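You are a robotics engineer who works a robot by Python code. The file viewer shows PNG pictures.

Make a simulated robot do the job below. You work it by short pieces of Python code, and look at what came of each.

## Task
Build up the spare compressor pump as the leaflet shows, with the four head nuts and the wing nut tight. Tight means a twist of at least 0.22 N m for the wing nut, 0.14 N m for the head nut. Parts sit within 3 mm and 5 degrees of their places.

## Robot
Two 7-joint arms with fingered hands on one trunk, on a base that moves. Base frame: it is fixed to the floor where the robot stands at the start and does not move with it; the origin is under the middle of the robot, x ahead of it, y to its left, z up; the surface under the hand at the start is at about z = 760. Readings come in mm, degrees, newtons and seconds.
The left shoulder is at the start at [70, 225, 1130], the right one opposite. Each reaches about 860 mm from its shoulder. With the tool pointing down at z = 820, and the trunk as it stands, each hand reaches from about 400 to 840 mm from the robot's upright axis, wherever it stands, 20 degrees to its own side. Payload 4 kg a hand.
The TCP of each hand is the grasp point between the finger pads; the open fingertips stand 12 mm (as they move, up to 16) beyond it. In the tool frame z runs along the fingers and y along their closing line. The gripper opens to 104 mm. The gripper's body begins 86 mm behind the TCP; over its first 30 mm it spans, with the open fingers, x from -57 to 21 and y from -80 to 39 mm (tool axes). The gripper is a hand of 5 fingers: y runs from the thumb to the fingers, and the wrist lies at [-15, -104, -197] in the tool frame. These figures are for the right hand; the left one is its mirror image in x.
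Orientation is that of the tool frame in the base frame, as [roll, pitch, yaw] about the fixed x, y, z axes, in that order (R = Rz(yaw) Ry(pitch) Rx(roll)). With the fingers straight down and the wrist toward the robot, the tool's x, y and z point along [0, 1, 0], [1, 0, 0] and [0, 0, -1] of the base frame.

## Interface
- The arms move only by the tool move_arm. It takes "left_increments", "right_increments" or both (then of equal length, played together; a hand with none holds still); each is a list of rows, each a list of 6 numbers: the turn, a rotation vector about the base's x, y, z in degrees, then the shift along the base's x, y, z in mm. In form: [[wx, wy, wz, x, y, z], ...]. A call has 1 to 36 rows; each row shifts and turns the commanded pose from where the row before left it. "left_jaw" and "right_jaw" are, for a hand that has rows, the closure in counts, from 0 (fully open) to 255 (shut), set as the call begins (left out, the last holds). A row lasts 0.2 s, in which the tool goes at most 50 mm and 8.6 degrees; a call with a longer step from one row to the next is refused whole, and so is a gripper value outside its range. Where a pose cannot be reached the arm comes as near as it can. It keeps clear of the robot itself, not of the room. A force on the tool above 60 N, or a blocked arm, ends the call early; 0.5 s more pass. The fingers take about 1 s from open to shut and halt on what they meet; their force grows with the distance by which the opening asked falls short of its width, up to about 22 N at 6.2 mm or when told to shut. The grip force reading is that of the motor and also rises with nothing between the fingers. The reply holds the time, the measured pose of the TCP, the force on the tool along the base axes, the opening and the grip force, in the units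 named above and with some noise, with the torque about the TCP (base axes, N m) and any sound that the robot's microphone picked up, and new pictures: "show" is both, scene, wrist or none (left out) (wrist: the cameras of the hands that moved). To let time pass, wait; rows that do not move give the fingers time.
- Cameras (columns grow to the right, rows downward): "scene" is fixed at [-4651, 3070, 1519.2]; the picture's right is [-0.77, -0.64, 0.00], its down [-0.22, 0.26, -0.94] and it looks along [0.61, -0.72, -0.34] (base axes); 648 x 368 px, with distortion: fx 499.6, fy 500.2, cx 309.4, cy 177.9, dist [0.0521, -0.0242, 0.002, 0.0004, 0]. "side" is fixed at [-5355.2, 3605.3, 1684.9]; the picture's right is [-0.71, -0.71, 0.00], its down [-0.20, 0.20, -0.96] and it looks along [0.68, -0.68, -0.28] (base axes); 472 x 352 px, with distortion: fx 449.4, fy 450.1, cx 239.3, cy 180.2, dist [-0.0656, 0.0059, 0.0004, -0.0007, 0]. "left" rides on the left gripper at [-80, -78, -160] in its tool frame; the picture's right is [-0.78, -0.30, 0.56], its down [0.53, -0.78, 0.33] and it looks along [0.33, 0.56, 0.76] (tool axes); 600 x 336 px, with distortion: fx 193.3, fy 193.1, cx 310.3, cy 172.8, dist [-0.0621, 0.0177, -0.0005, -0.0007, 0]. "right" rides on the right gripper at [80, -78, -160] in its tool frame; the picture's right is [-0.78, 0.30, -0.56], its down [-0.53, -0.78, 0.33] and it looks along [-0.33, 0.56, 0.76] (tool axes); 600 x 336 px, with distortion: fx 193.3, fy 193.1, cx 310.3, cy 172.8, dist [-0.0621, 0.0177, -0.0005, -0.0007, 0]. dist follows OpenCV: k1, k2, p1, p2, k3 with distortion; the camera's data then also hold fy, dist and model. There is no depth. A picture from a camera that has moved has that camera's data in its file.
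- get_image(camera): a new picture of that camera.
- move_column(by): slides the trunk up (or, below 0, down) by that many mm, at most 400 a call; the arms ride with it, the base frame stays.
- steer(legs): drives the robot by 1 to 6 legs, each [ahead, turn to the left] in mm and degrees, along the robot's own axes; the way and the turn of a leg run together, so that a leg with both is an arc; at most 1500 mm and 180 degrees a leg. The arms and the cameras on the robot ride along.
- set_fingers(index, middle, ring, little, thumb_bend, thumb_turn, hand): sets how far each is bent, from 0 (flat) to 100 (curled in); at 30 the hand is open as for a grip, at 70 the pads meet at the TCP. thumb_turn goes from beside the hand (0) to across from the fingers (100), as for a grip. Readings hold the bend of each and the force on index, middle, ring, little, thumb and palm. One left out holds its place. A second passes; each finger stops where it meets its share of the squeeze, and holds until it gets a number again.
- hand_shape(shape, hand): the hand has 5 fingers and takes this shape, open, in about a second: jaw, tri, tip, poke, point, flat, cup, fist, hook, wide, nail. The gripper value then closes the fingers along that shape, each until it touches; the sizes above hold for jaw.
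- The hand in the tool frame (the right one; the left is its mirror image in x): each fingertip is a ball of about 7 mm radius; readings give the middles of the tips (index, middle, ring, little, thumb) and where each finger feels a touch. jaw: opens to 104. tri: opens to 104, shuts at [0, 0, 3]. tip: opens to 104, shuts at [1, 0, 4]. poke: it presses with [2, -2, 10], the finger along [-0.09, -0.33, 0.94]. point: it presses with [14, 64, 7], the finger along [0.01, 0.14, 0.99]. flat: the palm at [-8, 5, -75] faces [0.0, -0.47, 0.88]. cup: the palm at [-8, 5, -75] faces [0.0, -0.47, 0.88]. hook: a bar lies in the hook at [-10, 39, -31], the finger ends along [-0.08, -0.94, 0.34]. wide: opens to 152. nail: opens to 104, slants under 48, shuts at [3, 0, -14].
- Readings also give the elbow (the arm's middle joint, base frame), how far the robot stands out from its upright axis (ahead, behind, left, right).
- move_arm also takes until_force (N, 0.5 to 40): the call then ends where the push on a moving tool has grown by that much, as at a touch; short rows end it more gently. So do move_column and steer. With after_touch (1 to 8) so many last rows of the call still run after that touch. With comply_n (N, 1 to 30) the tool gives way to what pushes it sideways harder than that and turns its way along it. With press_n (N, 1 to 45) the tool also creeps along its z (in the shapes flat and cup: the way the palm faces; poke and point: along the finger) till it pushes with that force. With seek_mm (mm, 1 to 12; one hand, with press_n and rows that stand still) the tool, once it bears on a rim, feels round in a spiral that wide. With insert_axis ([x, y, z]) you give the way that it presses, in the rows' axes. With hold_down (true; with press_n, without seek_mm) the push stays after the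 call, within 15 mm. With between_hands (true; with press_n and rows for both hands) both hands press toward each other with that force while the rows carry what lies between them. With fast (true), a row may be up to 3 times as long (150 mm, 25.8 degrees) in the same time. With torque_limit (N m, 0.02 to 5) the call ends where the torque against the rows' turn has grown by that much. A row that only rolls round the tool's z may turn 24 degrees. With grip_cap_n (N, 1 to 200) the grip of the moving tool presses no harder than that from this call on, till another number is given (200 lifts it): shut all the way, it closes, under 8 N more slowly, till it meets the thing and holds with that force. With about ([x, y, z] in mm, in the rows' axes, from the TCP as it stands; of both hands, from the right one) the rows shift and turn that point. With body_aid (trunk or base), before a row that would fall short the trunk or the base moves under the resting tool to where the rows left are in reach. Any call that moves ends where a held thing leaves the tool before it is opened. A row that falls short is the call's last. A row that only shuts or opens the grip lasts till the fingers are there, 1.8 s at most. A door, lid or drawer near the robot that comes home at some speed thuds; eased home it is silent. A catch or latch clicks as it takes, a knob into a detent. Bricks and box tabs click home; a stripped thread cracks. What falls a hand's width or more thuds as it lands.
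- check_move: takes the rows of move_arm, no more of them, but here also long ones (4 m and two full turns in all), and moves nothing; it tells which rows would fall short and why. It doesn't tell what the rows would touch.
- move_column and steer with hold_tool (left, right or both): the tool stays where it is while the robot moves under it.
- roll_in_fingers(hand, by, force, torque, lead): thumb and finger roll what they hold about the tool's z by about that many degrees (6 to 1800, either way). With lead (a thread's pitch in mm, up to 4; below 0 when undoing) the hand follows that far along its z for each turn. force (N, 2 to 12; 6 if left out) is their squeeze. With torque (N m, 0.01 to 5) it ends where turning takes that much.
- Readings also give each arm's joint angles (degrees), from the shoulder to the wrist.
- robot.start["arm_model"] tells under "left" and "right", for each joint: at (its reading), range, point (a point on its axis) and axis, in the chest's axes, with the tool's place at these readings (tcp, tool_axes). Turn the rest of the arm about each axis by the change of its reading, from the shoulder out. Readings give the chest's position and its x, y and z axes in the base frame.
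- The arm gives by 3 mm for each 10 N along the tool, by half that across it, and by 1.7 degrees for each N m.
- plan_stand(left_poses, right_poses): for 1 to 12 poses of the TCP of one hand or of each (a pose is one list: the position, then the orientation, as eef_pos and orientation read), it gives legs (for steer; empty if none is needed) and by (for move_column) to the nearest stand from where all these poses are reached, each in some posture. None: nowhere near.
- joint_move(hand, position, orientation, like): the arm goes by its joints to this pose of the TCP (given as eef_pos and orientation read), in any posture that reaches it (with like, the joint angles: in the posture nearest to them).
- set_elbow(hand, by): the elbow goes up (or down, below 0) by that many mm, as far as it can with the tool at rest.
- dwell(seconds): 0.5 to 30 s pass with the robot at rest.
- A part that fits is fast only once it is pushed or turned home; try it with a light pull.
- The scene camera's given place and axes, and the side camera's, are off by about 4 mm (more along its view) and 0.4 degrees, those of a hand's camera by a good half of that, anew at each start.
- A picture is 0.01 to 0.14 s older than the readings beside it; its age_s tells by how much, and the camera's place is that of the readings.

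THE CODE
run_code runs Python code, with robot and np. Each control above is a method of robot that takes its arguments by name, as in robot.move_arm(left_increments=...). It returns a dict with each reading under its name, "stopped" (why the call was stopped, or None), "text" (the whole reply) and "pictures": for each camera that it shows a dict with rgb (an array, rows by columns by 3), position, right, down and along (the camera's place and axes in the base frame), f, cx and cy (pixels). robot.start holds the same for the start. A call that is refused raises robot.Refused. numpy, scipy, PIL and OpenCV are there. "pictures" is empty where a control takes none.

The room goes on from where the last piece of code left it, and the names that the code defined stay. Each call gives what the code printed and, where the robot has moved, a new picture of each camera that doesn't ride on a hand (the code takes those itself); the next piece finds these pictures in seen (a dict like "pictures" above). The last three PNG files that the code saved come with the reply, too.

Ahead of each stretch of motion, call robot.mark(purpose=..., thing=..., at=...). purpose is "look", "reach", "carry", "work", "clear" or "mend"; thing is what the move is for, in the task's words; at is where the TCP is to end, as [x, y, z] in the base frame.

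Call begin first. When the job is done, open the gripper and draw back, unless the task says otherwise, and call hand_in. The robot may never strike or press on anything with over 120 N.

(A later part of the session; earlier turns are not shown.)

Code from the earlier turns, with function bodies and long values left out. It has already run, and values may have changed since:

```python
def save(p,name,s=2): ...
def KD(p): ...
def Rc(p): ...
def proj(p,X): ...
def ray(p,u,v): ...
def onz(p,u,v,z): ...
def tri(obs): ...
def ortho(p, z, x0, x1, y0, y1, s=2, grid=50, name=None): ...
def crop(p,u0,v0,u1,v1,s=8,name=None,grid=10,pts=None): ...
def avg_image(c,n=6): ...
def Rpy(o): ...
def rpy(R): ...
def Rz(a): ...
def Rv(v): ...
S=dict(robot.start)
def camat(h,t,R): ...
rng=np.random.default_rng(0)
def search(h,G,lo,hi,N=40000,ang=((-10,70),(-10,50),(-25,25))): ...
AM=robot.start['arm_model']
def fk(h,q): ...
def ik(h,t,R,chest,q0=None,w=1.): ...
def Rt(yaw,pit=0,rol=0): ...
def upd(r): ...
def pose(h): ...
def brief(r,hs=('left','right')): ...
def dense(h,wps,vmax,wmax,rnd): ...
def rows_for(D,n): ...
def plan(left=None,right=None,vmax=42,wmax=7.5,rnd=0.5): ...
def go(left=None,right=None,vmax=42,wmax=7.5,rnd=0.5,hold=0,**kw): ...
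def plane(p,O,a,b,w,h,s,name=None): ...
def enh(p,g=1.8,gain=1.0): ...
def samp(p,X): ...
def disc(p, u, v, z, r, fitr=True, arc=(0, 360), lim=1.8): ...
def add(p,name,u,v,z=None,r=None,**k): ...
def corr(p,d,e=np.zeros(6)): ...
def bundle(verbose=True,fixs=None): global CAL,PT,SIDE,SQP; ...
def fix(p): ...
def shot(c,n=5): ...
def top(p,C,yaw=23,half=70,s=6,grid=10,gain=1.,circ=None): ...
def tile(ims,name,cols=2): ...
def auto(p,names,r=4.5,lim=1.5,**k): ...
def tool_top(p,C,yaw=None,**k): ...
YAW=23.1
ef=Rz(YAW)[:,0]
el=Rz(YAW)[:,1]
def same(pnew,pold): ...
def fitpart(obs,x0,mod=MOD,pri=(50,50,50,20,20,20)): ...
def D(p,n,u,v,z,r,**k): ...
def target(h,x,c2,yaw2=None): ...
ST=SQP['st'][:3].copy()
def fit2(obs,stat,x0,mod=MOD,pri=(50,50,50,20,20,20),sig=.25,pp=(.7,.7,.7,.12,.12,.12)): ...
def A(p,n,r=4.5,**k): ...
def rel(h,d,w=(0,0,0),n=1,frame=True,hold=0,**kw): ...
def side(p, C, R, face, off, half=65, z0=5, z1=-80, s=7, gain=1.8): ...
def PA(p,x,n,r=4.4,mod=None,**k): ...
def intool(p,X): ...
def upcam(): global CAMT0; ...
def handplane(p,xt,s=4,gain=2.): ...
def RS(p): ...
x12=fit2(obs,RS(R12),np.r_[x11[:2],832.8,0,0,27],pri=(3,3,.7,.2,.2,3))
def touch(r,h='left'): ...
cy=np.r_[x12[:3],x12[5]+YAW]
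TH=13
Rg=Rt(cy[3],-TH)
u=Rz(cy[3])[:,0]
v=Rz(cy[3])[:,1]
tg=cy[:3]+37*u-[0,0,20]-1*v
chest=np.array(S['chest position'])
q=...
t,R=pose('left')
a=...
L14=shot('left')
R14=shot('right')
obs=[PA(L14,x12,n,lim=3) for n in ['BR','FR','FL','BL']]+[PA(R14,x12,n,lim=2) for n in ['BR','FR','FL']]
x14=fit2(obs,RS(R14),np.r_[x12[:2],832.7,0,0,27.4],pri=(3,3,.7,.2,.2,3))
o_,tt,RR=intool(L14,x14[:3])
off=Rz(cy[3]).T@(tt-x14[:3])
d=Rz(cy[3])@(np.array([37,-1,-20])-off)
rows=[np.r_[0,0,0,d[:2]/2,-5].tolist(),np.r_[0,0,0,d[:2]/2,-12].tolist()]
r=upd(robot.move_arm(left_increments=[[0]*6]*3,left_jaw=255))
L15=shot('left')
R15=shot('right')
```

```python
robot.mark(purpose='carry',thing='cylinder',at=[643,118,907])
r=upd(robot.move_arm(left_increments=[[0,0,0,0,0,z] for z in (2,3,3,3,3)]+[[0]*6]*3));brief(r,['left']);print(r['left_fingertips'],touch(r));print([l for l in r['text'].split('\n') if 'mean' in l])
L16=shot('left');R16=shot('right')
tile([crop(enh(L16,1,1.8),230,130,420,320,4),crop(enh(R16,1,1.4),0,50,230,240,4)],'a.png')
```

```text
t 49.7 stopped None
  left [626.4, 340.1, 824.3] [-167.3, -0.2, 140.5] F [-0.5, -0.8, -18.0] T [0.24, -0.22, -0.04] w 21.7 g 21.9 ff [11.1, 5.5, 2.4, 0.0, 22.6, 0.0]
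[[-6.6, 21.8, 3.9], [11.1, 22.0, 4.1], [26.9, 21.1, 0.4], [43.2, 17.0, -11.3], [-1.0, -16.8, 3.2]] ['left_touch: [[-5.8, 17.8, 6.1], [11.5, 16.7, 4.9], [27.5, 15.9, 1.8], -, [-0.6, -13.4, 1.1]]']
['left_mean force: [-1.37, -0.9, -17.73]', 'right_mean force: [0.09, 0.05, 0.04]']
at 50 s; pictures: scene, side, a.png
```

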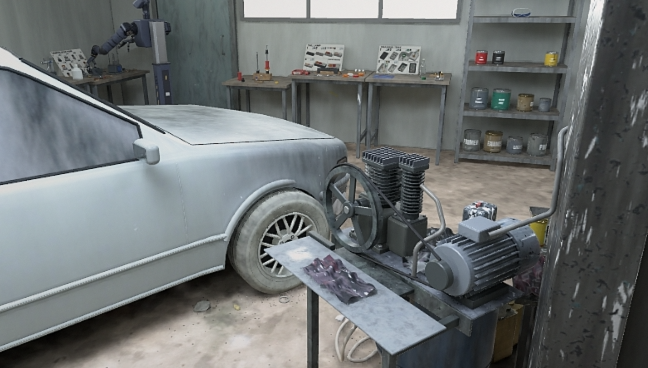

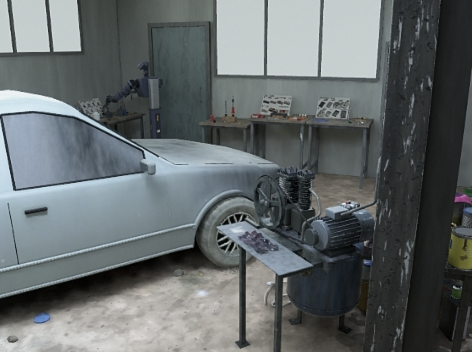

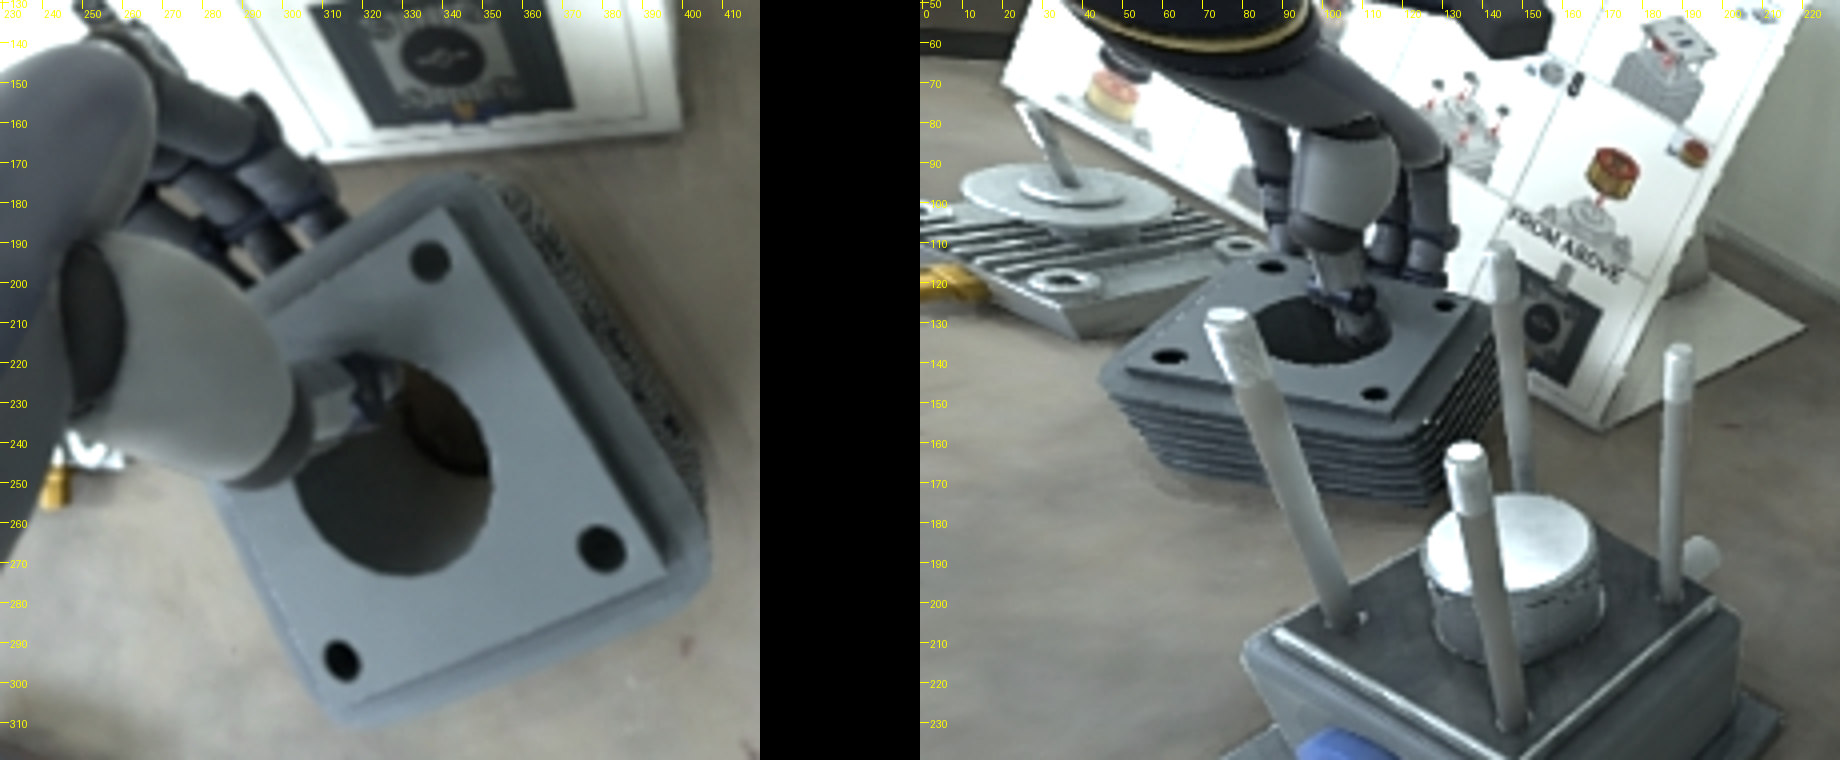

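```python
obs=[D(L16,'BR',337,194.7,838,4.5),D(L16,'FR',379.8,266.7,833,4.5),D(L16,'FL',315,294.6,833,4.5),D(R16,'FL',61.8,138.3,833,4.5),D(R16,'BL',87.5,116,838,4.5),D(R16,'BR',130.5,125.7,838,4.5),D(R16,'FR',113.2,147.8,833,4.5)]
x16=fit2(obs,[A(R16,'nut1',4,lim=3),A(R16,'ring',6.3,lim=3),A(R16,'pist',21.8,lim=3),A(R16,'stFR',3.1,lim=3)],x14,pri=(5,5,8,8,8,3),pp=(2,2,2,.2,.2,.2))
Rp=Rz(YAW)@Rv(x16[3:]);print('part rpy',rpy(Rp),'bottom corners z',[(x16[:3]+Rp@[a,b,-70])[2].round(1) for a in(-42,42) for b in(-42,42)])
o_,tt,RR=intool(L16,x16[:3]);print('tcp in part',Rp.T@(tt-x16[:3]),tt)
obs=[PA(L15,x14,n,lim=3) for n in ['BR','FR','FL']]
x15=fit2(obs,[],x14,pri=(.5,.5,.3,.2,.2,.3));o_,tt,RR=intool(L15,x15[:3]);print('tcp in part before',Rz(cy[3]).T@(tt-x15[:3]),tt)
PP=35
def rpose(C,yaw,gap,p=PP,depth=24):
    R=Rt(yaw,p);u=Rz(yaw)[:,0]
    return np.array(C)-u*(50+6+gap)-[0,0,depth]-R@[-11,59,3],R
q=S['right_joint angles']
for C,yw in [(cy[:3],cy[3]),(cy[:3]+[0,0,120],cy[3]),(cy[:3]+[0,-60,225],42),(ST+[0,0,80],YAW),(ST-[0,0,52],YAW)]:
    t_,R_=rpose(C,yw,0);q,e,mg,elb=ik('right',t_,R_,chest,q);print(t_,q.round(),round(e,1),round(mg),elb.round(),'wrist',(t_+R_@[-15,-104,-197]).round(),'cam',camat('right',t_,R_)['position'].round())
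```

```text
BR 337.02 194.97 4.64
FR 379.94 266.82 4.47
FL 315.0 294.81 4.32
FL 61.99 138.73 4.48
BL 87.59 116.33 4.56
BR 130.79 126.0 4.41
FR 113.29 148.07 4.45
nut1 204.75 294.82 5.13
ring 244.94 187.95 8.25
pist 147.71 184.29 21.58
stFR 135.75 162.28 3.04
pose [602.17 309.4  837.26   1.53  -6.61  28.45] sd [0.61 1.3  1.18 0.43 0.49 0.22] 
cams [-0.76  0.89 -0.95 -0.03 -0.01  0.06  0.27 -1.73 -1.46 -0.05  0.05 -0.04]
lBR(0.0,-0.0) lFR(-0.0,0.0) lFL(-0.0,-0.0) rFL(0.2,-0.1) rBL(-0.0,0.0) rBR(-0.2,0.0) rFR(0.0,0.0) rnut1(0.1,0.0) rring(0.2,0.2) rpist(-0.4,-0.2) rstFR(0.1,0.0)
rel to studs (f,l,z) [  74.05  191.86 -141.73] yaw err 28.42
part rpy [-0.1 -6.7 51.6] bottom corners z [np.float64(762.9), np.float64(762.7), np.float64(772.8), np.float64(772.5)]
tcp in part [ 38.3  -0.1 -17.6] [627.2 340.8 824.3]
BR 334.3 192.68 4.45
FR 374.73 269.32 4.55
FL 306.44 297.0 4.38
pose [601.69 311.98 832.61  -0.05  -0.04  27.38] sd [0.42 0.42 0.28 0.19 0.19 0.17] 
cams [-0.43 -0.14 -0.24  0.   -0.03  0.02]
lBR(-0.0,-0.1) lFR(-0.0,0.0) lFL(-0.0,0.0)
rel to studs (f,l,z) [  74.62  194.42 -146.38] yaw err 27.35
tcp in part before [ 37.6  -0.2 -20.4] [625.8 340.8 812.3]
[525.8 237.3 777.2] [  29.   -8.  -61.   53. -164.    4. -172.] 10.9 0 [ 237. -163.  973.] wrist [411.  75. 879.] cam [364. 170. 862.]
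[525.8 237.3 897.2] [  30.   -4.  -56.   78. -164.   27. -172.] 12.5 0 [ 243. -185.  972.] wrist [411.  75. 999.] cam [364. 170. 982.]
[ 515.5  189.3 1002.2] [  28.   -2.  -46.  100. -164.   49. -172.] 36.8 0 [ 239. -200.  968.] wrist [ 378.   46. 1104.] cam [ 345.  147. 1087.]
[ 507.5   72.4 1003.6] [  16.    7.  -31.  118. -164.   56. -172.] 79.4 0 [ 178. -255.  940.] wrist [ 331.  -19. 1105.] cam [ 333.   87. 1088.]
[507.5  72.4 871.6] [   9.   11.  -36.  101. -164.   30. -172.] 82.5 0 [ 138. -277.  932.] wrist [331. -19. 973.] cam [333.  87. 956.]
at 50 s; pictures: none, as the robot has not moved
```

```python
robot.mark(purpose='mend',thing='cylinder',at=[626,340,812])
r=upd(robot.move_arm(left_increments=[[0,0,0,0,0,z] for z in (-3,-4,-3,-2)]+[[0]*6]*2));brief(r,['left']);print(r['left_fingertips'],touch(r));print([l for l in r['text'].split('\n') if 'mean' in l])
L17=shot('left');R17=shot('right')
obs=[PA(L17,x15,n,lim=3) for n in ['BR','FR','FL']]+[PA(R17,x15,n,lim=2) for n in ['BR','FR','FL','BL']]
x17=fit2(obs,RS(R17),x15,pri=(5,5,3,3,3,3));o_,tt,RR=intool(L17,x17[:3]);print('tcp in part',(Rz(YAW)@Rv(x17[3:])).T@(tt-x17[:3]),tt)
def ikg(h,t,R,chest,n=12):
    rg=np.array(AM[h]['range']);out=[]
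    for i in range(n):
        q,e,mg,elb=ik(h,t,R,chest,rng.uniform(rg[:,0]*.8,rg[:,1]*.8))
        if e<1 and not any(np.abs(q-o[0]).max()<8 for o in out): out.append((q,mg,elb))
    return sorted(out,key=lambda o:-o[1])
for p_ in (20,35):
  for C,yw in [(cy[:3],cy[3]),(ST+[0,0,80],YAW),(ST-[0,0,52],YAW)]:
    t_,R_=rpose(C,yw,0,p_);print(p_,t_)
    for q,mg,elb in ikg('right',t_,R_,chest): print('    ',q.round(),round(mg),elb.round())
```

```text
t 51.0 stopped None
  left [627.7, 341.9, 817.4] [-167.1, 0.1, 140.6] F [1.2, 4.8, -10.1] T [0.02, -0.04, -0.12] w 22.1 g 22.0 ff [11.5, 6.0, 3.2, 0.6, 17.8, 0.1]
[[-6.6, 21.8, 3.9], [12.4, 21.9, 3.8], [26.9, 21.1, 0.4], [44.0, 18.1, -11.3], [-0.8, -16.1, 3.2]] ['left_touch: [[-6.5, 18.3, 4.8], [11.6, 16.5, 4.9], [27.8, 16.4, 1.6], [43.0, 11.9, -11.0], [-1.2, -11.1, 1.6]]']
['left_mean force: [0.5, 4.26, -10.56]', 'right_mean force: [-0.21, 0.3, -0.03]']
BR 335.55 194.15 4.99
FR 377.69 270.96 5.51
FL 310.28 296.47 3.94
BR 131.57 128.2 1.28
FR 112.29 148.67 2.65
FL 63.43 138.5 6.13
BL 90.34 118.74 3.51
nut1 205.51 295.94 4.09
ring 246.01 188.72 6.17
pist 148.28 184.4 21.74
stFR 136.65 162.43 3.01
pose [602.7  310.73 834.58  -0.58  -3.56  27.01] sd [0.42 0.69 0.64 0.44 0.51 0.21] 
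cams [ 0.1   1.47  0.88 -0.09  0.    0.08 -0.06  0.53 -0.33  0.05 -0.04  0.04]
lBR(0.5,0.4) lFR(-0.3,-0.2) lFL(-0.0,0.0) rBR(0.3,-0.2) rFR(0.7,-0.4) rFL(-0.3,0.3) rBL(-0.1,-0.1) rnut1(0.0,-0.0) rring(-0.1,-0.0) rpist(-0.3,0.2) rstFR(0.0,0.1)
rel to studs (f,l,z) [  75.06  192.88 -144.41] yaw err 26.98
tcp in part [ 38.4   1.  -20.1] [627.7 341.4 816.7]
20 [521.7 232.3 791.2]
     [ 45.  -5. -84.  61.  10. -26.  43.] 18 [ 305. -178. 1023.]
     [ 40.  -5. -75.  61.  12. -27.  31.] 18 [ 286. -173. 1006.]
     [ 32.  -9. -61.  61.  14. -29.  12.] 14 [ 252. -157.  983.]
20 [ 501.6   69.9 1017.6]
     [ 55.  17. -72. 117.  11. -82.  61.] 27 [ 337. -305. 1074.]
     [ 37.   8. -54. 117.   2. -85.  40.] 27 [ 276. -255.  995.]
     [ 70.  20. -87. 117.  17. -79.  76.] 27 [ 368. -318. 1145.]
20 [501.6  69.9 885.6]
     [ 33.  16. -68. 106.  -7. -65.  55.] 38 [ 253. -298.  986.]
     [ 26.  13. -60. 106.  -9. -64.  46.] 36 [ 221. -280.  963.]
     [ 18.   7. -51. 106. -11. -63.  35.] 30 [ 185. -251.  942.]
     [ 11.   1. -43. 106. -13. -61.  24.] 24 [ 150. -217.  930.]
35 [525.8 237.3 777.2]
     [ 41.  -4. -87.  55. 125.  16. -75.] 19 [ 286. -181. 1005.]
     [ 36.  -5. -78.  55. -51. -12.  92.] 18 [ 267. -178.  990.]
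     [ 31.  -7. -67.  55. -34.  -7.  62.] 16 [ 242. -168.  975.]
     [ 26.  -9. -56.  55.   8.  -6.   9.] 14 [ 220. -155.  965.]
35 [ 507.5   72.4 1003.6]
     [ 28.  13. -58. 118. -16. -67.  46.] 26 [ 234. -282.  970.]
35 [507.5  72.4 871.6]
     [ 36.  20. -82. 102. -31. -57.  80.] 42 [ 259. -321.  997.]
     [ 23.  17. -66. 102. -32. -50.  65.] 40 [ 202. -302.  958.]
     [ 16.  13. -58. 102. -32. -45.  56.] 36 [ 168. -282.  941.]
     [ 10.   9. -50. 102. -31. -41.  46.] 32 [ 138. -259.  929.]
     [  3.   2. -41. 102. -27. -36.  32.] 25 [ 101. -222.  922.]
     [  17.   14.  -58.  102.  148.   46. -123.] 16 [ 172. -285.  942.]
at 51 s; pictures: scene, side
```

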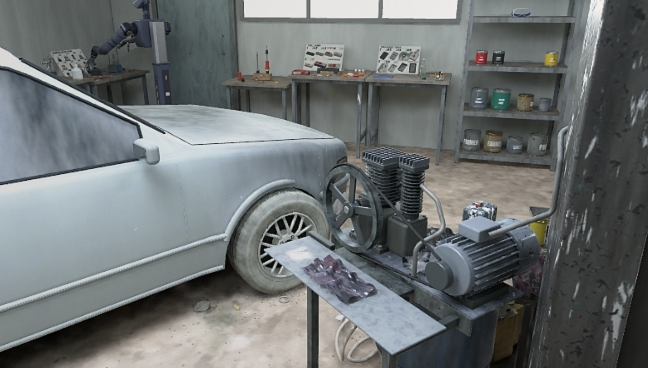

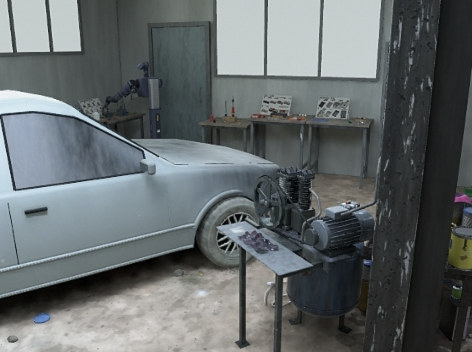

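```python
def mean(r): print([l for l in r['text'].split('\n') if 'mean' in l or 'sound' in l])
r=upd(robot.move_arm(left_increments=[[0,0,0,-.3,-.7,-1.5]]*2));brief(r,['left'])
robot.mark(purpose='reach',thing='cylinder',at=[522,232,791])
r=upd(robot.set_fingers(thumb_turn=0,thumb_bend=15,hand='right'));brief(r);print(r['right_fingertips'],r['right_bend'],touch(r))
R18=shot('right');L18=shot('left');save(R18,'a.png')
```

```text
t 51.8 stopped None
  left [628.2, 341.4, 815.2] [-167.2, 0.2, 140.6] F [1.3, 3.6, -9.8] T [0.01, -0.03, -0.1] w 22.1 g 22.4 ff [11.8, 6.1, 3.1, 0.9, 18.4, 0.1]
t 53.7 stopped None
  left [628.2, 341.4, 815.1] [-167.2, 0.2, 140.6] F [1.6, 3.4, -9.6] T [0.0, -0.04, -0.07] w 22.2 g 22.2 ff [11.5, 6.2, 3.1, 1.4, 18.1, 0.0]
  right [690.0, -75.1, 1000.9] [159.2, -14.8, 125.8] F [0.3, 0.0, -0.1] T [-0.01, -0.02, 0.02] w 127.6 g 0.0 ff [0.0, 0.0, 0.0, 0.0, 0.0, 0.0]
[[5.3, 57.7, 3.6], [-10.6, 59.7, 3.7], [-27.4, 59.2, 0.8], [-42.5, 57.4, -19.4], [65.4, -67.6, -22.3]] [30.0, 30.0, 30.0, 30.0, 11.0, 56.0] ['left_touch: [[-6.3, 18.0, 5.7], [10.8, 16.9, 4.7], [27.6, 16.2, 1.4], [41.6, 12.8, -10.4], [-0.8, -11.0, 2.6]]']
at 54 s; pictures: scene, side, a.png
```

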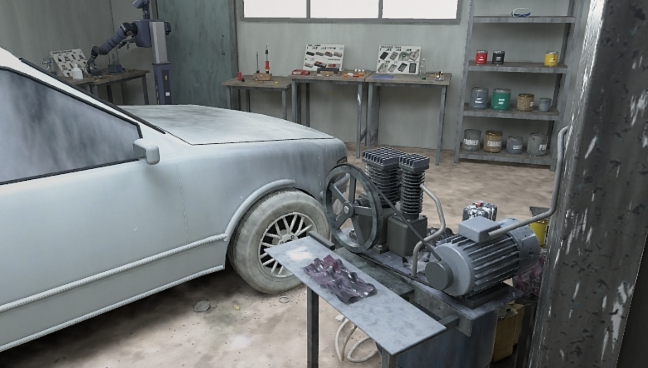

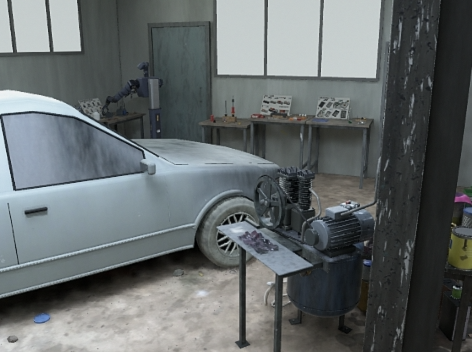

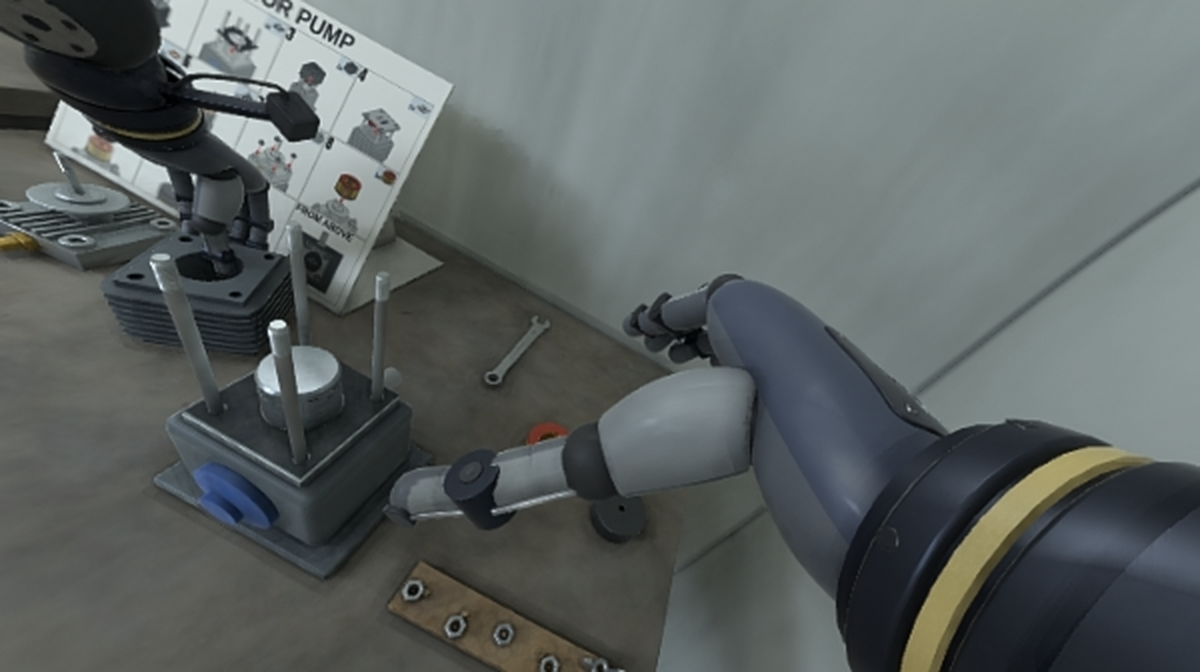

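```python
print(proj(R18,R18['tcp']+R18['R']@[65.4,-67.6,-22.3]))
obs=[PA(L18,x17,n,lim=3,fitr=False) for n in ['BR','FR','FL']]+[D(R18,'FL',65.5,138,833,4.4),D(R18,'BR',135,128.5,833,4.4),D(R18,'FR',117,147.5,833,4.4)]
x18=fit2(obs,RS(R18)[:1]+RS(R18)[2:],x17,pri=(5,5,3,3,3,3),pp=(1,1,1,.15,.15,.15));o_,tt,RR=intool(L18,x18[:3]);Rp=Rz(YAW)@Rv(x18[3:]);print('tcp in part',Rp.T@(tt-x18[:3]),tt,rpy(Rp))
tile([crop(enh(L18,1,1.8),230,130,420,320,4),crop(enh(R18,1,1.4),0,50,230,240,4)],'a.png')
PP=22
cy=np.r_[x18[:3],rpy(Rp)[2]]
t_,R_=rpose(cy[:3],cy[3],60,PP);t_=t_+[0,0,110]
q0=np.array(S['right_joint angles']);q1,e,mg,elb=ik('right',t_,R_,chest,[50,5,-80,80,10,-45,50]);print(t_,q1.round(),e,mg)
for s_ in np.linspace(0,1,11):
    a_,B_,pts=fk('right',q0+s_*(q1-q0));a_=a_+chest
    print(round(s_,1),a_.round(),'tips',(a_+B_@[-11,59,3]).round(),'thumb',(a_+B_@[65,-68,-22]).round(),'cam',(a_+B_@[80,-78,-160]).round(),'wrist',(pts[5]+chest).round())
```

```text
[214.5 245.9]
BR 335.07 193.46 4.4
FR 373.56 274.34 4.4
FL 309.81 296.24 4.4
FL 67.39 137.86 4.37
BR 134.06 128.02 4.34
FR 117.19 146.8 4.08
nut1 206.17 294.54 4.08
ring 246.13 188.36 6.2
pist 149.32 183.72 21.72
stFR 138.47 161.66 3.07
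nut1 206.17 294.54 4.08
ring 246.13 188.36 6.2
pist 149.32 183.72 21.72
stFR 138.47 161.66 3.07
pose [604.91 310.53 833.26  -6.61  -0.62  26.5 ] sd [0.54 0.95 0.85 0.86 0.76 0.29] 
cams [ 1.4  -0.25  0.36 -0.03 -0.01 -0.03 -0.01  0.61 -0.57  0.07 -0.09 -0.06]
lBR(0.0,0.8) lFR(0.6,-0.6) lFL(-0.6,0.0) rFL(0.0,0.8) rBR(0.4,-0.2) rFR(-1.1,-0.7) rnut1(0.1,0.0) rpist(-0.1,0.0) rstFR(0.1,0.1)
rel to studs (f,l,z) [  77.01  191.83 -145.73] yaw err 26.47
tcp in part [ 39.4   2.2 -17.8] [630.2 340.5 814.7] [-6.5  0.9 49.6]
[485.1 186.9 899.9] [ 47.   9. -78.  94.  12. -46.  43.] 0.00036476609155194147 31.603573056088315
0.0 [ 688.  -76. 1002.] tips [ 743.  -56. 1017.] thumb [ 593.  -66. 1015.] cam [ 556. -115. 1140.] wrist [ 582. -217. 1140.]
0.1 [ 663.   -5. 1023.] tips [ 723.    2. 1025.] thumb [ 580.    5. 1071.] cam [ 569.  -91. 1170.] wrist [ 571. -184. 1120.]
0.2 [ 648.   45. 1052.] tips [ 705.   47. 1032.] thumb [ 590.   39. 1128.] cam [ 591.  -91. 1180.] wrist [ 556. -152. 1102.]
0.3 [ 645.   75. 1076.] tips [ 690.   82. 1037.] thumb [ 619.   40. 1162.] cam [ 612.  -99. 1158.] wrist [ 539. -122. 1086.]
0.4 [ 649.   89. 1086.] tips [ 675.  111. 1036.] thumb [ 654.   23. 1156.] cam [ 619. -102. 1107.] wrist [ 520.  -93. 1072.]
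0.5 [ 654.   96. 1076.] tips [ 661.  134. 1030.] thumb [ 675.    7. 1109.] cam [ 601.  -89. 1042.] wrist [ 500.  -65. 1061.]
0.6 [ 651.  102. 1046.] tips [ 645.  155. 1018.] thumb [ 668.    7. 1034.] cam [555. -55. 982.] wrist [ 478.  -39. 1052.]
0.7 [ 634.  113. 1003.] tips [ 627.  173. 1000.] thumb [624.  29. 957.] cam [490.  -7. 947.] wrist [ 455.  -15. 1046.]
0.8 [598. 132. 959.] tips [603. 190. 976.] thumb [552.  70. 901.] cam [422.  48. 946.] wrist [ 432.    8. 1042.]
0.9 [547. 158. 922.] tips [572. 206. 948.] thumb [468. 122. 880.] cam [368.  99. 974.] wrist [ 409.   28. 1042.]
1.0 [485. 187. 900.] tips [530. 222. 919.] thumb [389. 175. 895.] cam [ 338.  138. 1019.] wrist [ 386.   47. 1044.]
at 54 s; pictures: a.png
```

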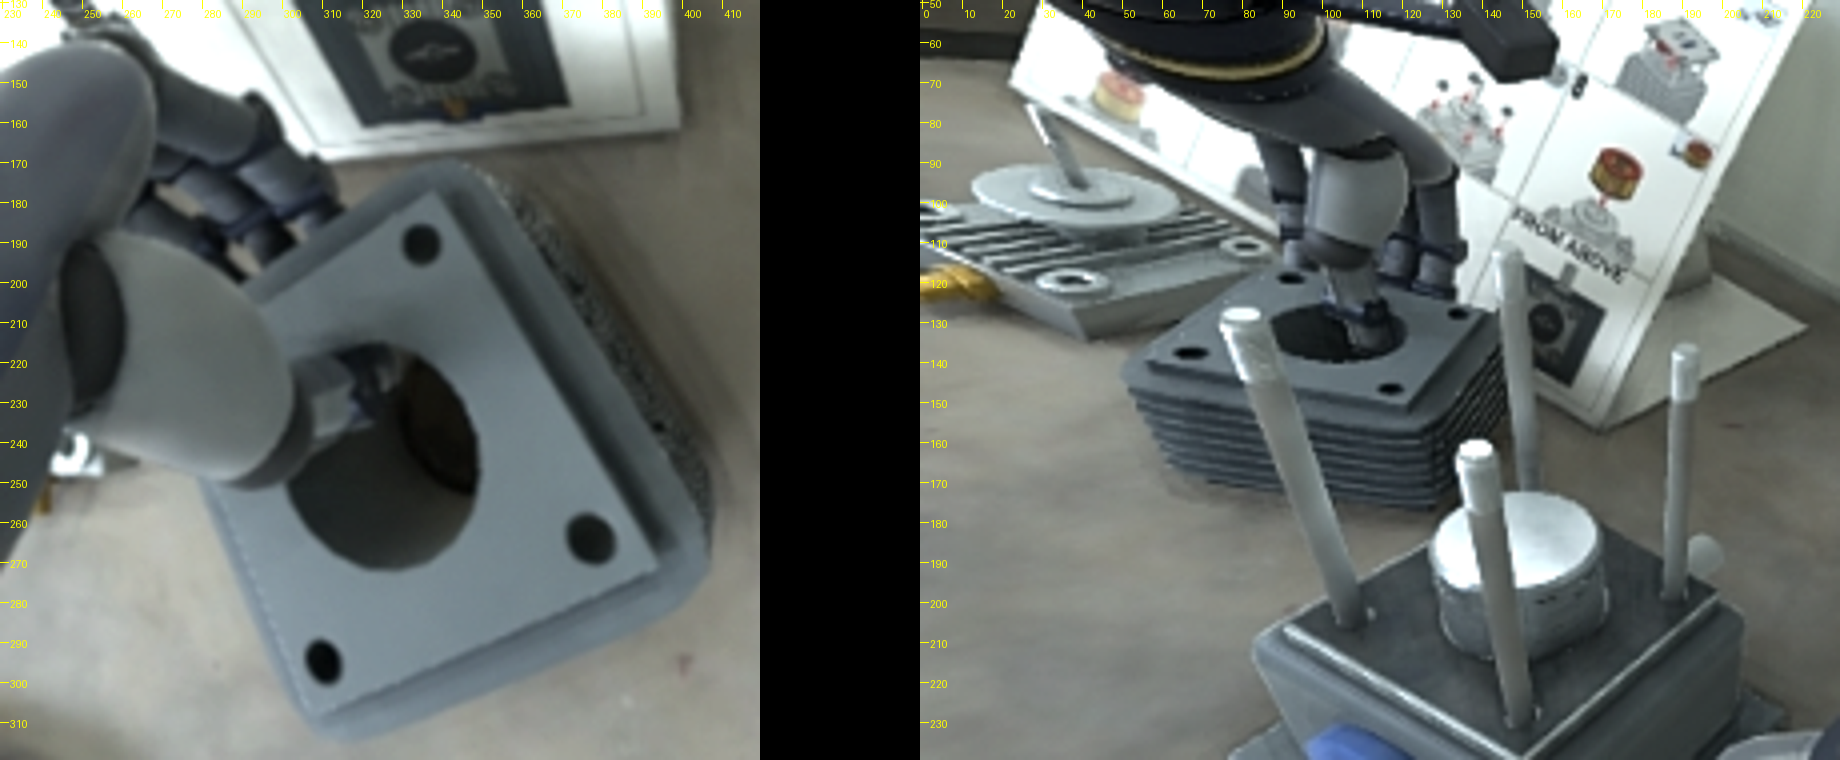

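```python
obs=[D(L18,'BR',335,190,834,4.5),D(L18,'FR',377.3,264,833,4.5),D(L18,'FL',310.5,295,833,4.5),D(R18,'FL',67.4,137.8,833,4.4),D(R18,'BR',134,128,834,4.4),D(R18,'FR',117.2,146.8,833,4.4),D(R18,'BL',92.3,118.8,834,4.4)]
x18=fit2(obs,[A(R18,'nut1',4),A(R18,'pist',21.8),A(R18,'stFR',3.1)],x15,pri=(5,5,3,3,3,3),pp=(1,1,1,.15,.15,.15));o_,tt,RR=intool(L18,x18[:3]);Rp=Rz(YAW)@Rv(x18[3:]);print('tcp in part',Rp.T@(tt-x18[:3]),tt,rpy(Rp))
cy=np.r_[x18[:3],rpy(Rp)[2]]
HP=np.array([[-11,59,3],[-43,57,-19],[65,-68,-22],[80,-78,-160],[-57,0,-90],[-15,-104,-197],[0,60,-60]],float)
def clear(X):
    Y=(X-ST)@Rz(YAW)
    d1=np.linalg.norm(np.maximum(0,np.c_[abs(Y[:,0])-37,abs(Y[:,1])-37,Y[:,2]]),axis=1)
    d2=np.linalg.norm(np.maximum(0,np.c_[abs(Y[:,0])-80,abs(Y[:,1])-75,Y[:,2]+120]),axis=1)
    return min(d1.min(),d2.min(),(X[:,2]-790).min())
def jpath(q0,q1):
    c=[];L=0;pr=None
    for s_ in np.linspace(0,1,13):
        a_,B_,pts=fk('right',q0+s_*(q1-q0));a_=a_+chest;c.append(clear(a_+HP@B_.T))
        if pr is not None:L+=np.linalg.norm(a_-pr)
        pr=a_
    return min(c[1:]),L
res=[]
for i in range(60):
    t_=rng.uniform([420,-100,880],[520,120,1000]);ang=[rng.uniform(15,50),rng.uniform(15,35)];R_=Rt(*ang)
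    q1,e,mg,elb=ik('right',t_,R_,chest,[50,15,-80,100,10,-55,50])
    if e<1: res.append((*jpath(q0,q1),*t_,*ang,mg,*q1))
res.sort(key=lambda r:-r[0]);print(np.array(res[:14]).round())
```

```text
BR 334.89 190.65 4.42
FR 377.2 264.35 4.54
FL 310.41 295.05 4.41
FL 67.39 137.86 4.37
BR 134.06 128.02 4.32
FR 117.18 146.8 4.08
BL 92.34 119.23 4.4
nut1 206.17 294.54 4.08
pist 149.32 183.72 21.72
stFR 138.51 161.62 3.06
pose [605.63 312.28 832.7   -0.35  -0.05  29.36] sd [0.52 0.85 0.75 0.42 0.44 0.2 ] 
cams [-0.38  1.33  0.38 -0.05 -0.    0.05 -0.36  0.6  -0.55  0.04 -0.03 -0.04]
lBR(0.0,0.0) lFR(-0.1,0.1) lFL(0.1,-0.1) rFL(-0.0,-0.0) rBR(0.0,0.1) rFR(0.2,-0.0) rBL(-0.1,-0.1) rnut1(0.1,-0.0) rpist(-0.2,0.0) rstFR(-0.0,0.1)
rel to studs (f,l,z) [  78.37  193.15 -146.29] yaw err 29.33
tcp in part [ 36.8   0.1 -17.3] [628.  341.4 815.3] [-0.3  0.  52.5]
[[124. 509. 519. -78. 981.  17.  17.  20.  53.  42. -71. 124.  17. -71.  63.]
 [122. 487. 504. -94. 985.  22.  21.  15.  43.  47. -63. 129.  14. -63.  56.]
 [115. 480. 487. -92. 969.  33.  20.  16.  37.  50. -58. 128.  23. -53.  42.]
 [112. 504. 440. -97. 971.  33.  17.   8.  36.  54. -59. 136.  23. -58.  46.]
 [104. 490. 451. -78. 967.  35.  19.  11.  37.  51. -60. 133.  21. -56.  44.]
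 [ 98. 492. 460. -36. 992.  27.  22.  10.  43.  41. -68. 134.   9. -69.  57.]
 [ 90. 456. 468. -69. 962.  34.  24.  13.  31.  48. -57. 131.  13. -51.  45.]
 [ 89. 479. 431. -82. 970.  32.  23.   6.  27.  51. -56. 138.  11. -57.  48.]
 [ 82. 436. 468. -91. 915.  49.  28.  25.  18.  51. -45. 119.  45. -27.   3.]
 [ 81. 452. 485. -85. 934.  25.  24.  17.  26.  45. -56. 127.   3. -55.  51.]
 [ 75. 470. 423. -62. 961.  45.  26.  10.  17.  49. -46. 134.  25. -44.  25.]
 [ 73. 515. 470. -31. 951.  16.  16.  17.  48.  34. -76. 127.   7. -81.  69.]
 [ 72. 504. 437. -38. 957.  49.  16.  15.  39.  46. -61. 129.  34. -53.  28.]
 [ 71. 515. 424.   0. 992.  19.  26.   7.  28.  25. -64. 137. -12. -84.  52.]]
at 54 s; pictures: none, as the robot has not moved
```

```python
t_=np.array([495,-85,968.]);R_=Rt(35,20)
q1,e,mg,elb=ik('right',t_,R_,chest,[37,50,-58,128,23,-53,42]);print(q1.round(),jpath(q0,q1))
r=upd(robot.joint_move(hand='right',position=t_.tolist(),orientation=rpy(R_).tolist(),like=q1.tolist()));brief(r);print(r['right_joint angles'],r['right_elbow'],r['right_fingertips'],r['right_bend'])
R19=shot('right');save(R19,'a.png')
```

```text
[ 38.  49. -57. 126.  26. -51.  38.] (np.float64(116.06522714483917), np.float64(479.36017067117115))
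t 58.4 stopped None
  left [628.2, 341.2, 815.2] [-167.3, 0.2, 140.6] F [1.8, 2.7, -9.3] T [0.04, -0.02, -0.09] w 23.0 g 21.8 ff [12.2, 6.3, 2.6, 0.9, 18.4, 0.0]
  right [495.4, -86.5, 968.5] [160.2, 0.2, 125.1] F [-0.2, -0.5, -1.3] T [-0.01, 0.02, -0.04] w 152.3 g 0.0 ff [0.0, 0.0, 0.0, 0.0, 0.1, 0.0]
[36.6, 48.7, -55.8, 126.0, 26.6, -51.3, 37.2] [215.8, -463.3, 1073.1] [[5.3, 57.7, 3.6], [-10.6, 59.7, 3.7], [-27.4, 59.2, 0.8], [-44.3, 55.9, -19.4], [108.1, -40.2, -85.7]] [30.0, 30.0, 30.0, 30.0, 18.0, 1.0]
at 58 s; pictures: scene, side, a.png
```

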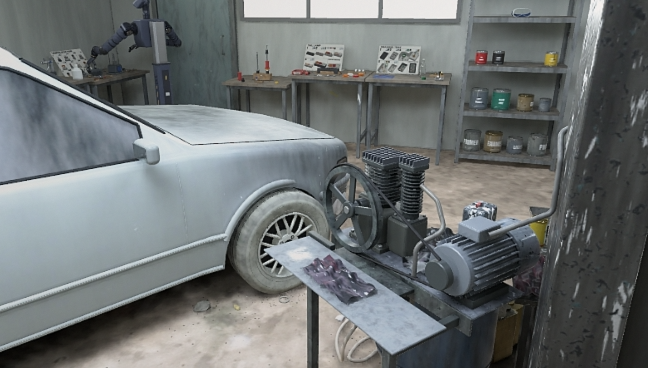

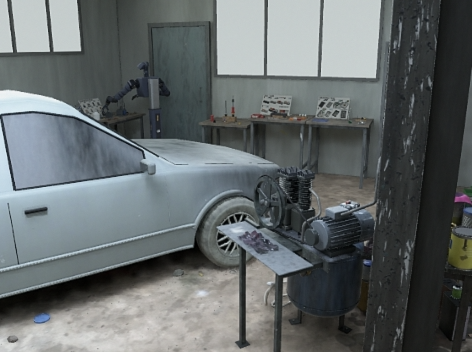

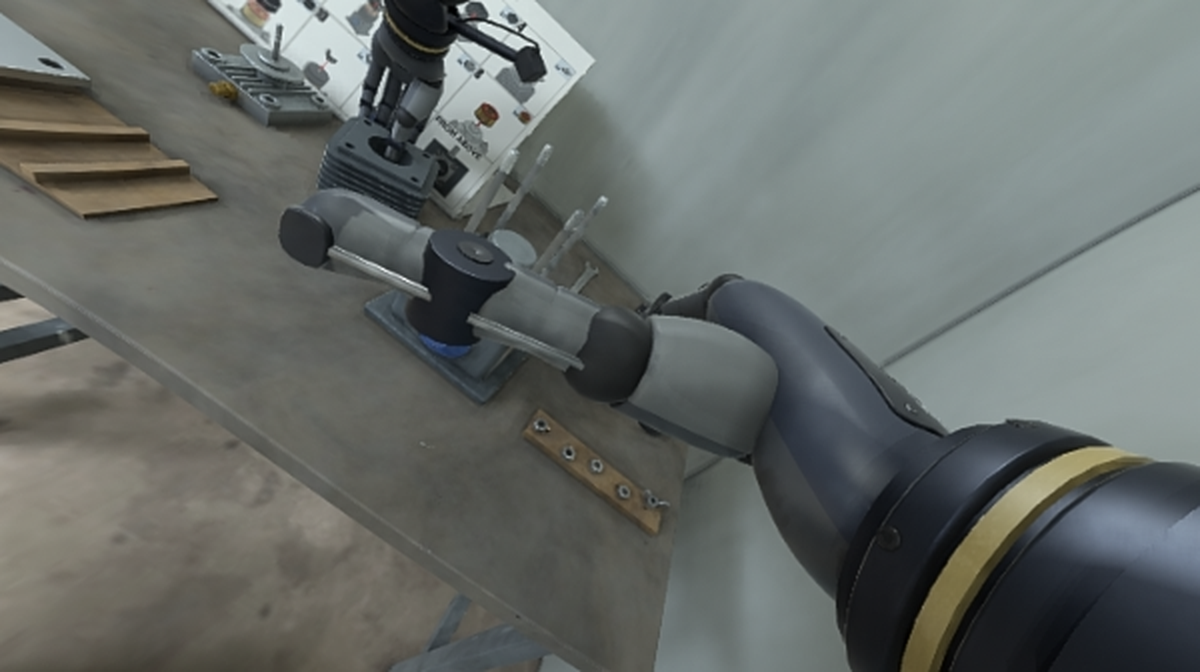

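```python
PP=22
tc,Rc_=rpose(cy[:3],cy[3],12,PP,22);u=Rz(cy[3])[:,0]
a=plan(right=[([440,30,935],Rt(44,21)),(tc-70*u+[0,0,55],Rc_),(tc-20*u+[0,0,6],Rc_),(tc,Rc_)],vmax=32)
print(robot.check_move(**a)['text'])
t,R=pose('right');HP[2]=[0,-8,3]
for row in a['right_increments']:
    t=t+row[3:];R=Rv(row[:3])@R;X=t+HP@R.T;X2=X.copy();X2[:,2]=np.maximum(X2[:,2],0)
    Y=(X-ST)@Rz(YAW)
    print(t.round(),np.linalg.norm(np.maximum(0,np.c_[abs(Y[:,0])-37,abs(Y[:,1])-37,Y[:,2]]),axis=1).min().round(),np.linalg.norm(np.maximum(0,np.c_[abs(Y[:,0])-60,abs(Y[:,1])-58,Y[:,2]+120]),axis=1).min().round(),X[:,2].min().round())
```

```text
every row is in reach
right fingertips at the last pose, as now bent (base frame): [[550.0, 269.0, 810.0], [564.0, 260.0, 809.0], [577.0, 248.0, 813.0], [583.0, 231.0, 829.0], [393.0, 233.0, 856.0]]
[492. -79. 966.] 120.0 153.0 961.0
[483. -61. 961.] 106.0 142.0 956.0
[471. -35. 954.] 93.0 130.0 948.0
[458.  -8. 946.] 89.0 124.0 940.0
[447.  18. 938.] 88.0 118.0 932.0
[445.  43. 926.] 79.0 104.0 920.0
[451.  68. 910.] 63.0 82.0 904.0
[458.  93. 894.] 47.0 61.0 888.0
[465. 117. 878.] 33.0 48.0 872.0
[472. 142. 862.] 38.0 44.0 856.0
[481. 165. 844.] 54.0 41.0 839.0
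[493. 183. 824.] 44.0 46.0 818.0
[506. 201. 804.] 34.0 29.0 799.0
[517. 215. 795.] 36.0 24.0 789.0
[521. 221. 791.] 39.0 24.0 786.0
at 58 s; pictures: scene, side
```

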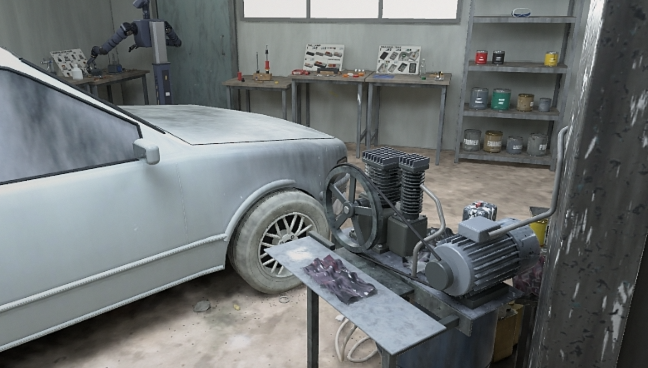

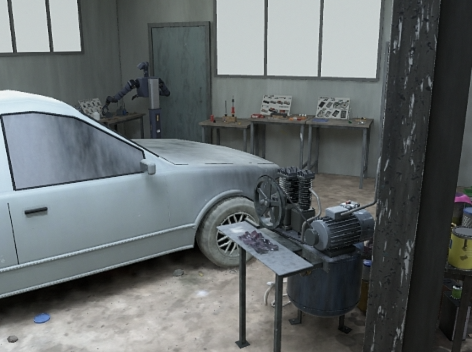

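```python
robot.mark(purpose='reach',thing='cylinder',at=(tc+12*u).tolist())
r=upd(robot.set_fingers(thumb_turn=97,thumb_bend=70,hand='right'));print(r['right_fingertips'])
r=go(right=[([430,40,940],Rt(44,21)),(tc-70*u+[0,0,60]+18*el,Rc_),(tc-20*u+[0,0,8]+4*el,Rc_),(tc,Rc_)],vmax=34);print(r['right_fingertips'],r['right_joint angles'],r['right_elbow']);brief(r,['left'])
R20=shot('right');L20=shot('left');save(R20,'a.png');save(L20,'b.png')
```

```text
[[5.3, 57.7, 3.6], [-10.6, 59.7, 3.7], [-27.4, 59.2, 0.8], [-44.3, 55.9, -19.4], [75.9, -3.7, -24.2]]
t 63.0 stopped None
  right [521.5, 221.6, 791.1] [157.8, -0.1, 142.2] F [-0.4, 0.2, -0.4] T [0.0, -0.02, 0.0] w 80.8 g 0.0 ff [0.1, 0.0, 0.0, 0.0, 0.0, 0.1]
[[5.3, 57.7, 3.6], [-10.6, 59.7, 3.7], [-27.4, 59.2, 0.8], [-44.3, 55.9, -19.4], [67.8, -13.0, -14.5]] [40.7, -2.2, -77.2, 64.1, 11.6, -23.9, 32.7] [290.0, -194.2, 1002.5]
t 63.0 stopped None
  left [628.4, 341.3, 815.4] [-167.3, 0.2, 140.6] F [1.7, 4.1, -8.5] T [0.01, -0.03, -0.08] w 22.9 g 22.4 ff [12.0, 6.0, 2.4, 0.8, 17.3, 0.0]
at 63 s; pictures: scene, side, a.png, b.png
```

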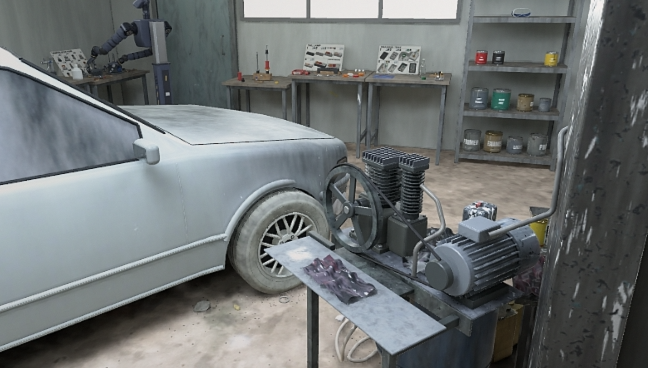

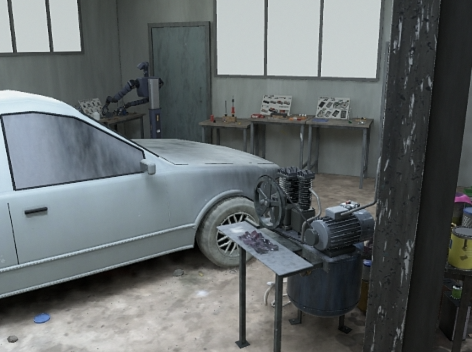

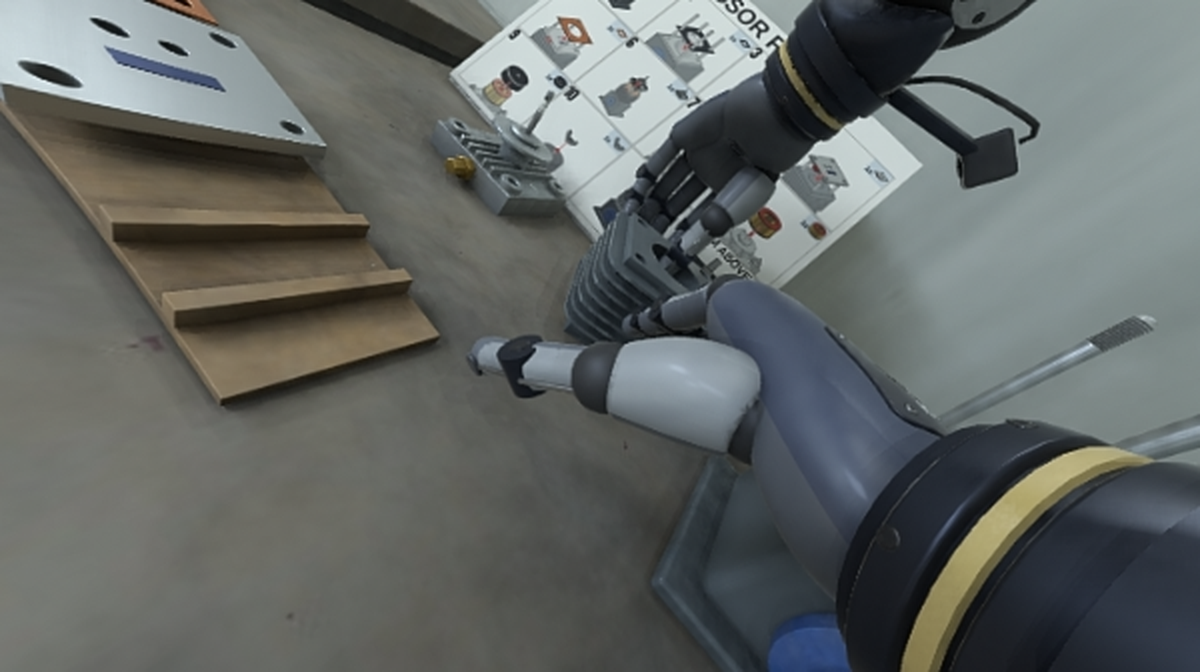

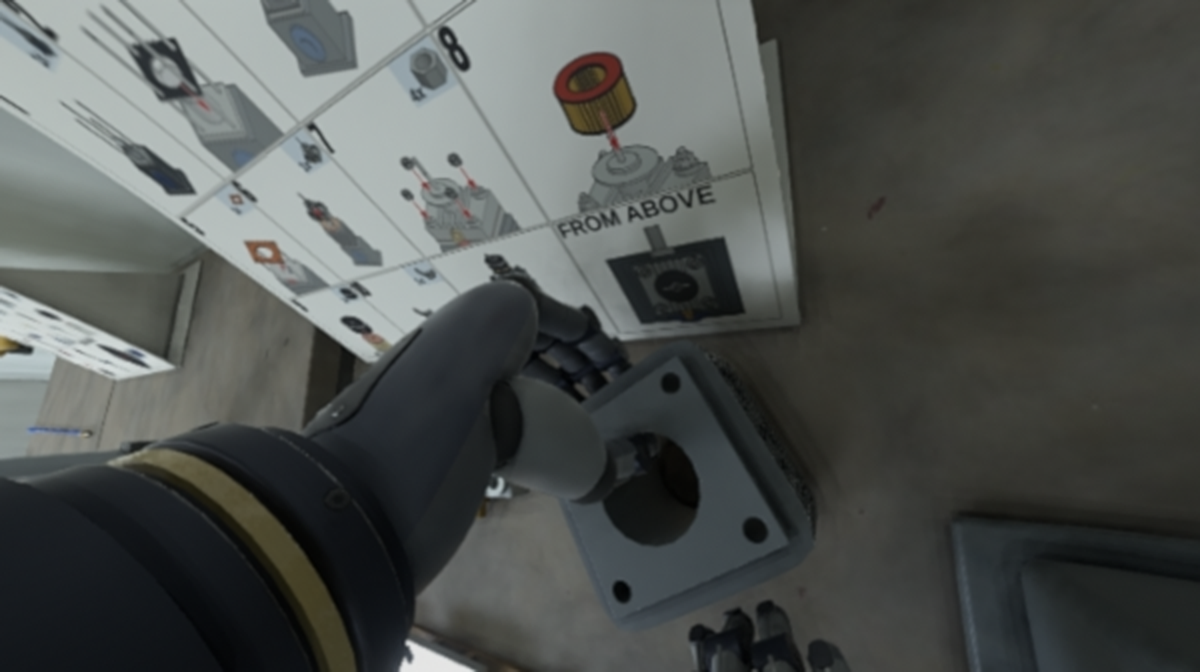

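```python
print(r['right_bend'],r['right_finger forces'])
r=upd(robot.set_fingers(thumb_turn=100,thumb_bend=70,hand='right'));print(r['right_fingertips'],r['right_bend'],r['right_finger forces'],r['time'])
R20=shot('right');save(R20,'a.png')
```

```text
[30.0, 30.0, 30.0, 30.0, 75.0, 37.0] [0.1, 0.0, 0.0, 0.0, 0.0, 0.1]
[[5.3, 57.7, 3.6], [-10.6, 59.7, 3.7], [-27.4, 59.2, 0.8], [-44.3, 55.9, -19.4], [62.3, -13.8, -12.0]] [30.0, 30.0, 30.0, 30.0, 76.0, 41.0] [0.0, 0.0, 0.1, 0.0, 0.0, 0.0] 63.9
at 64 s; pictures: scene, side, a.png
```

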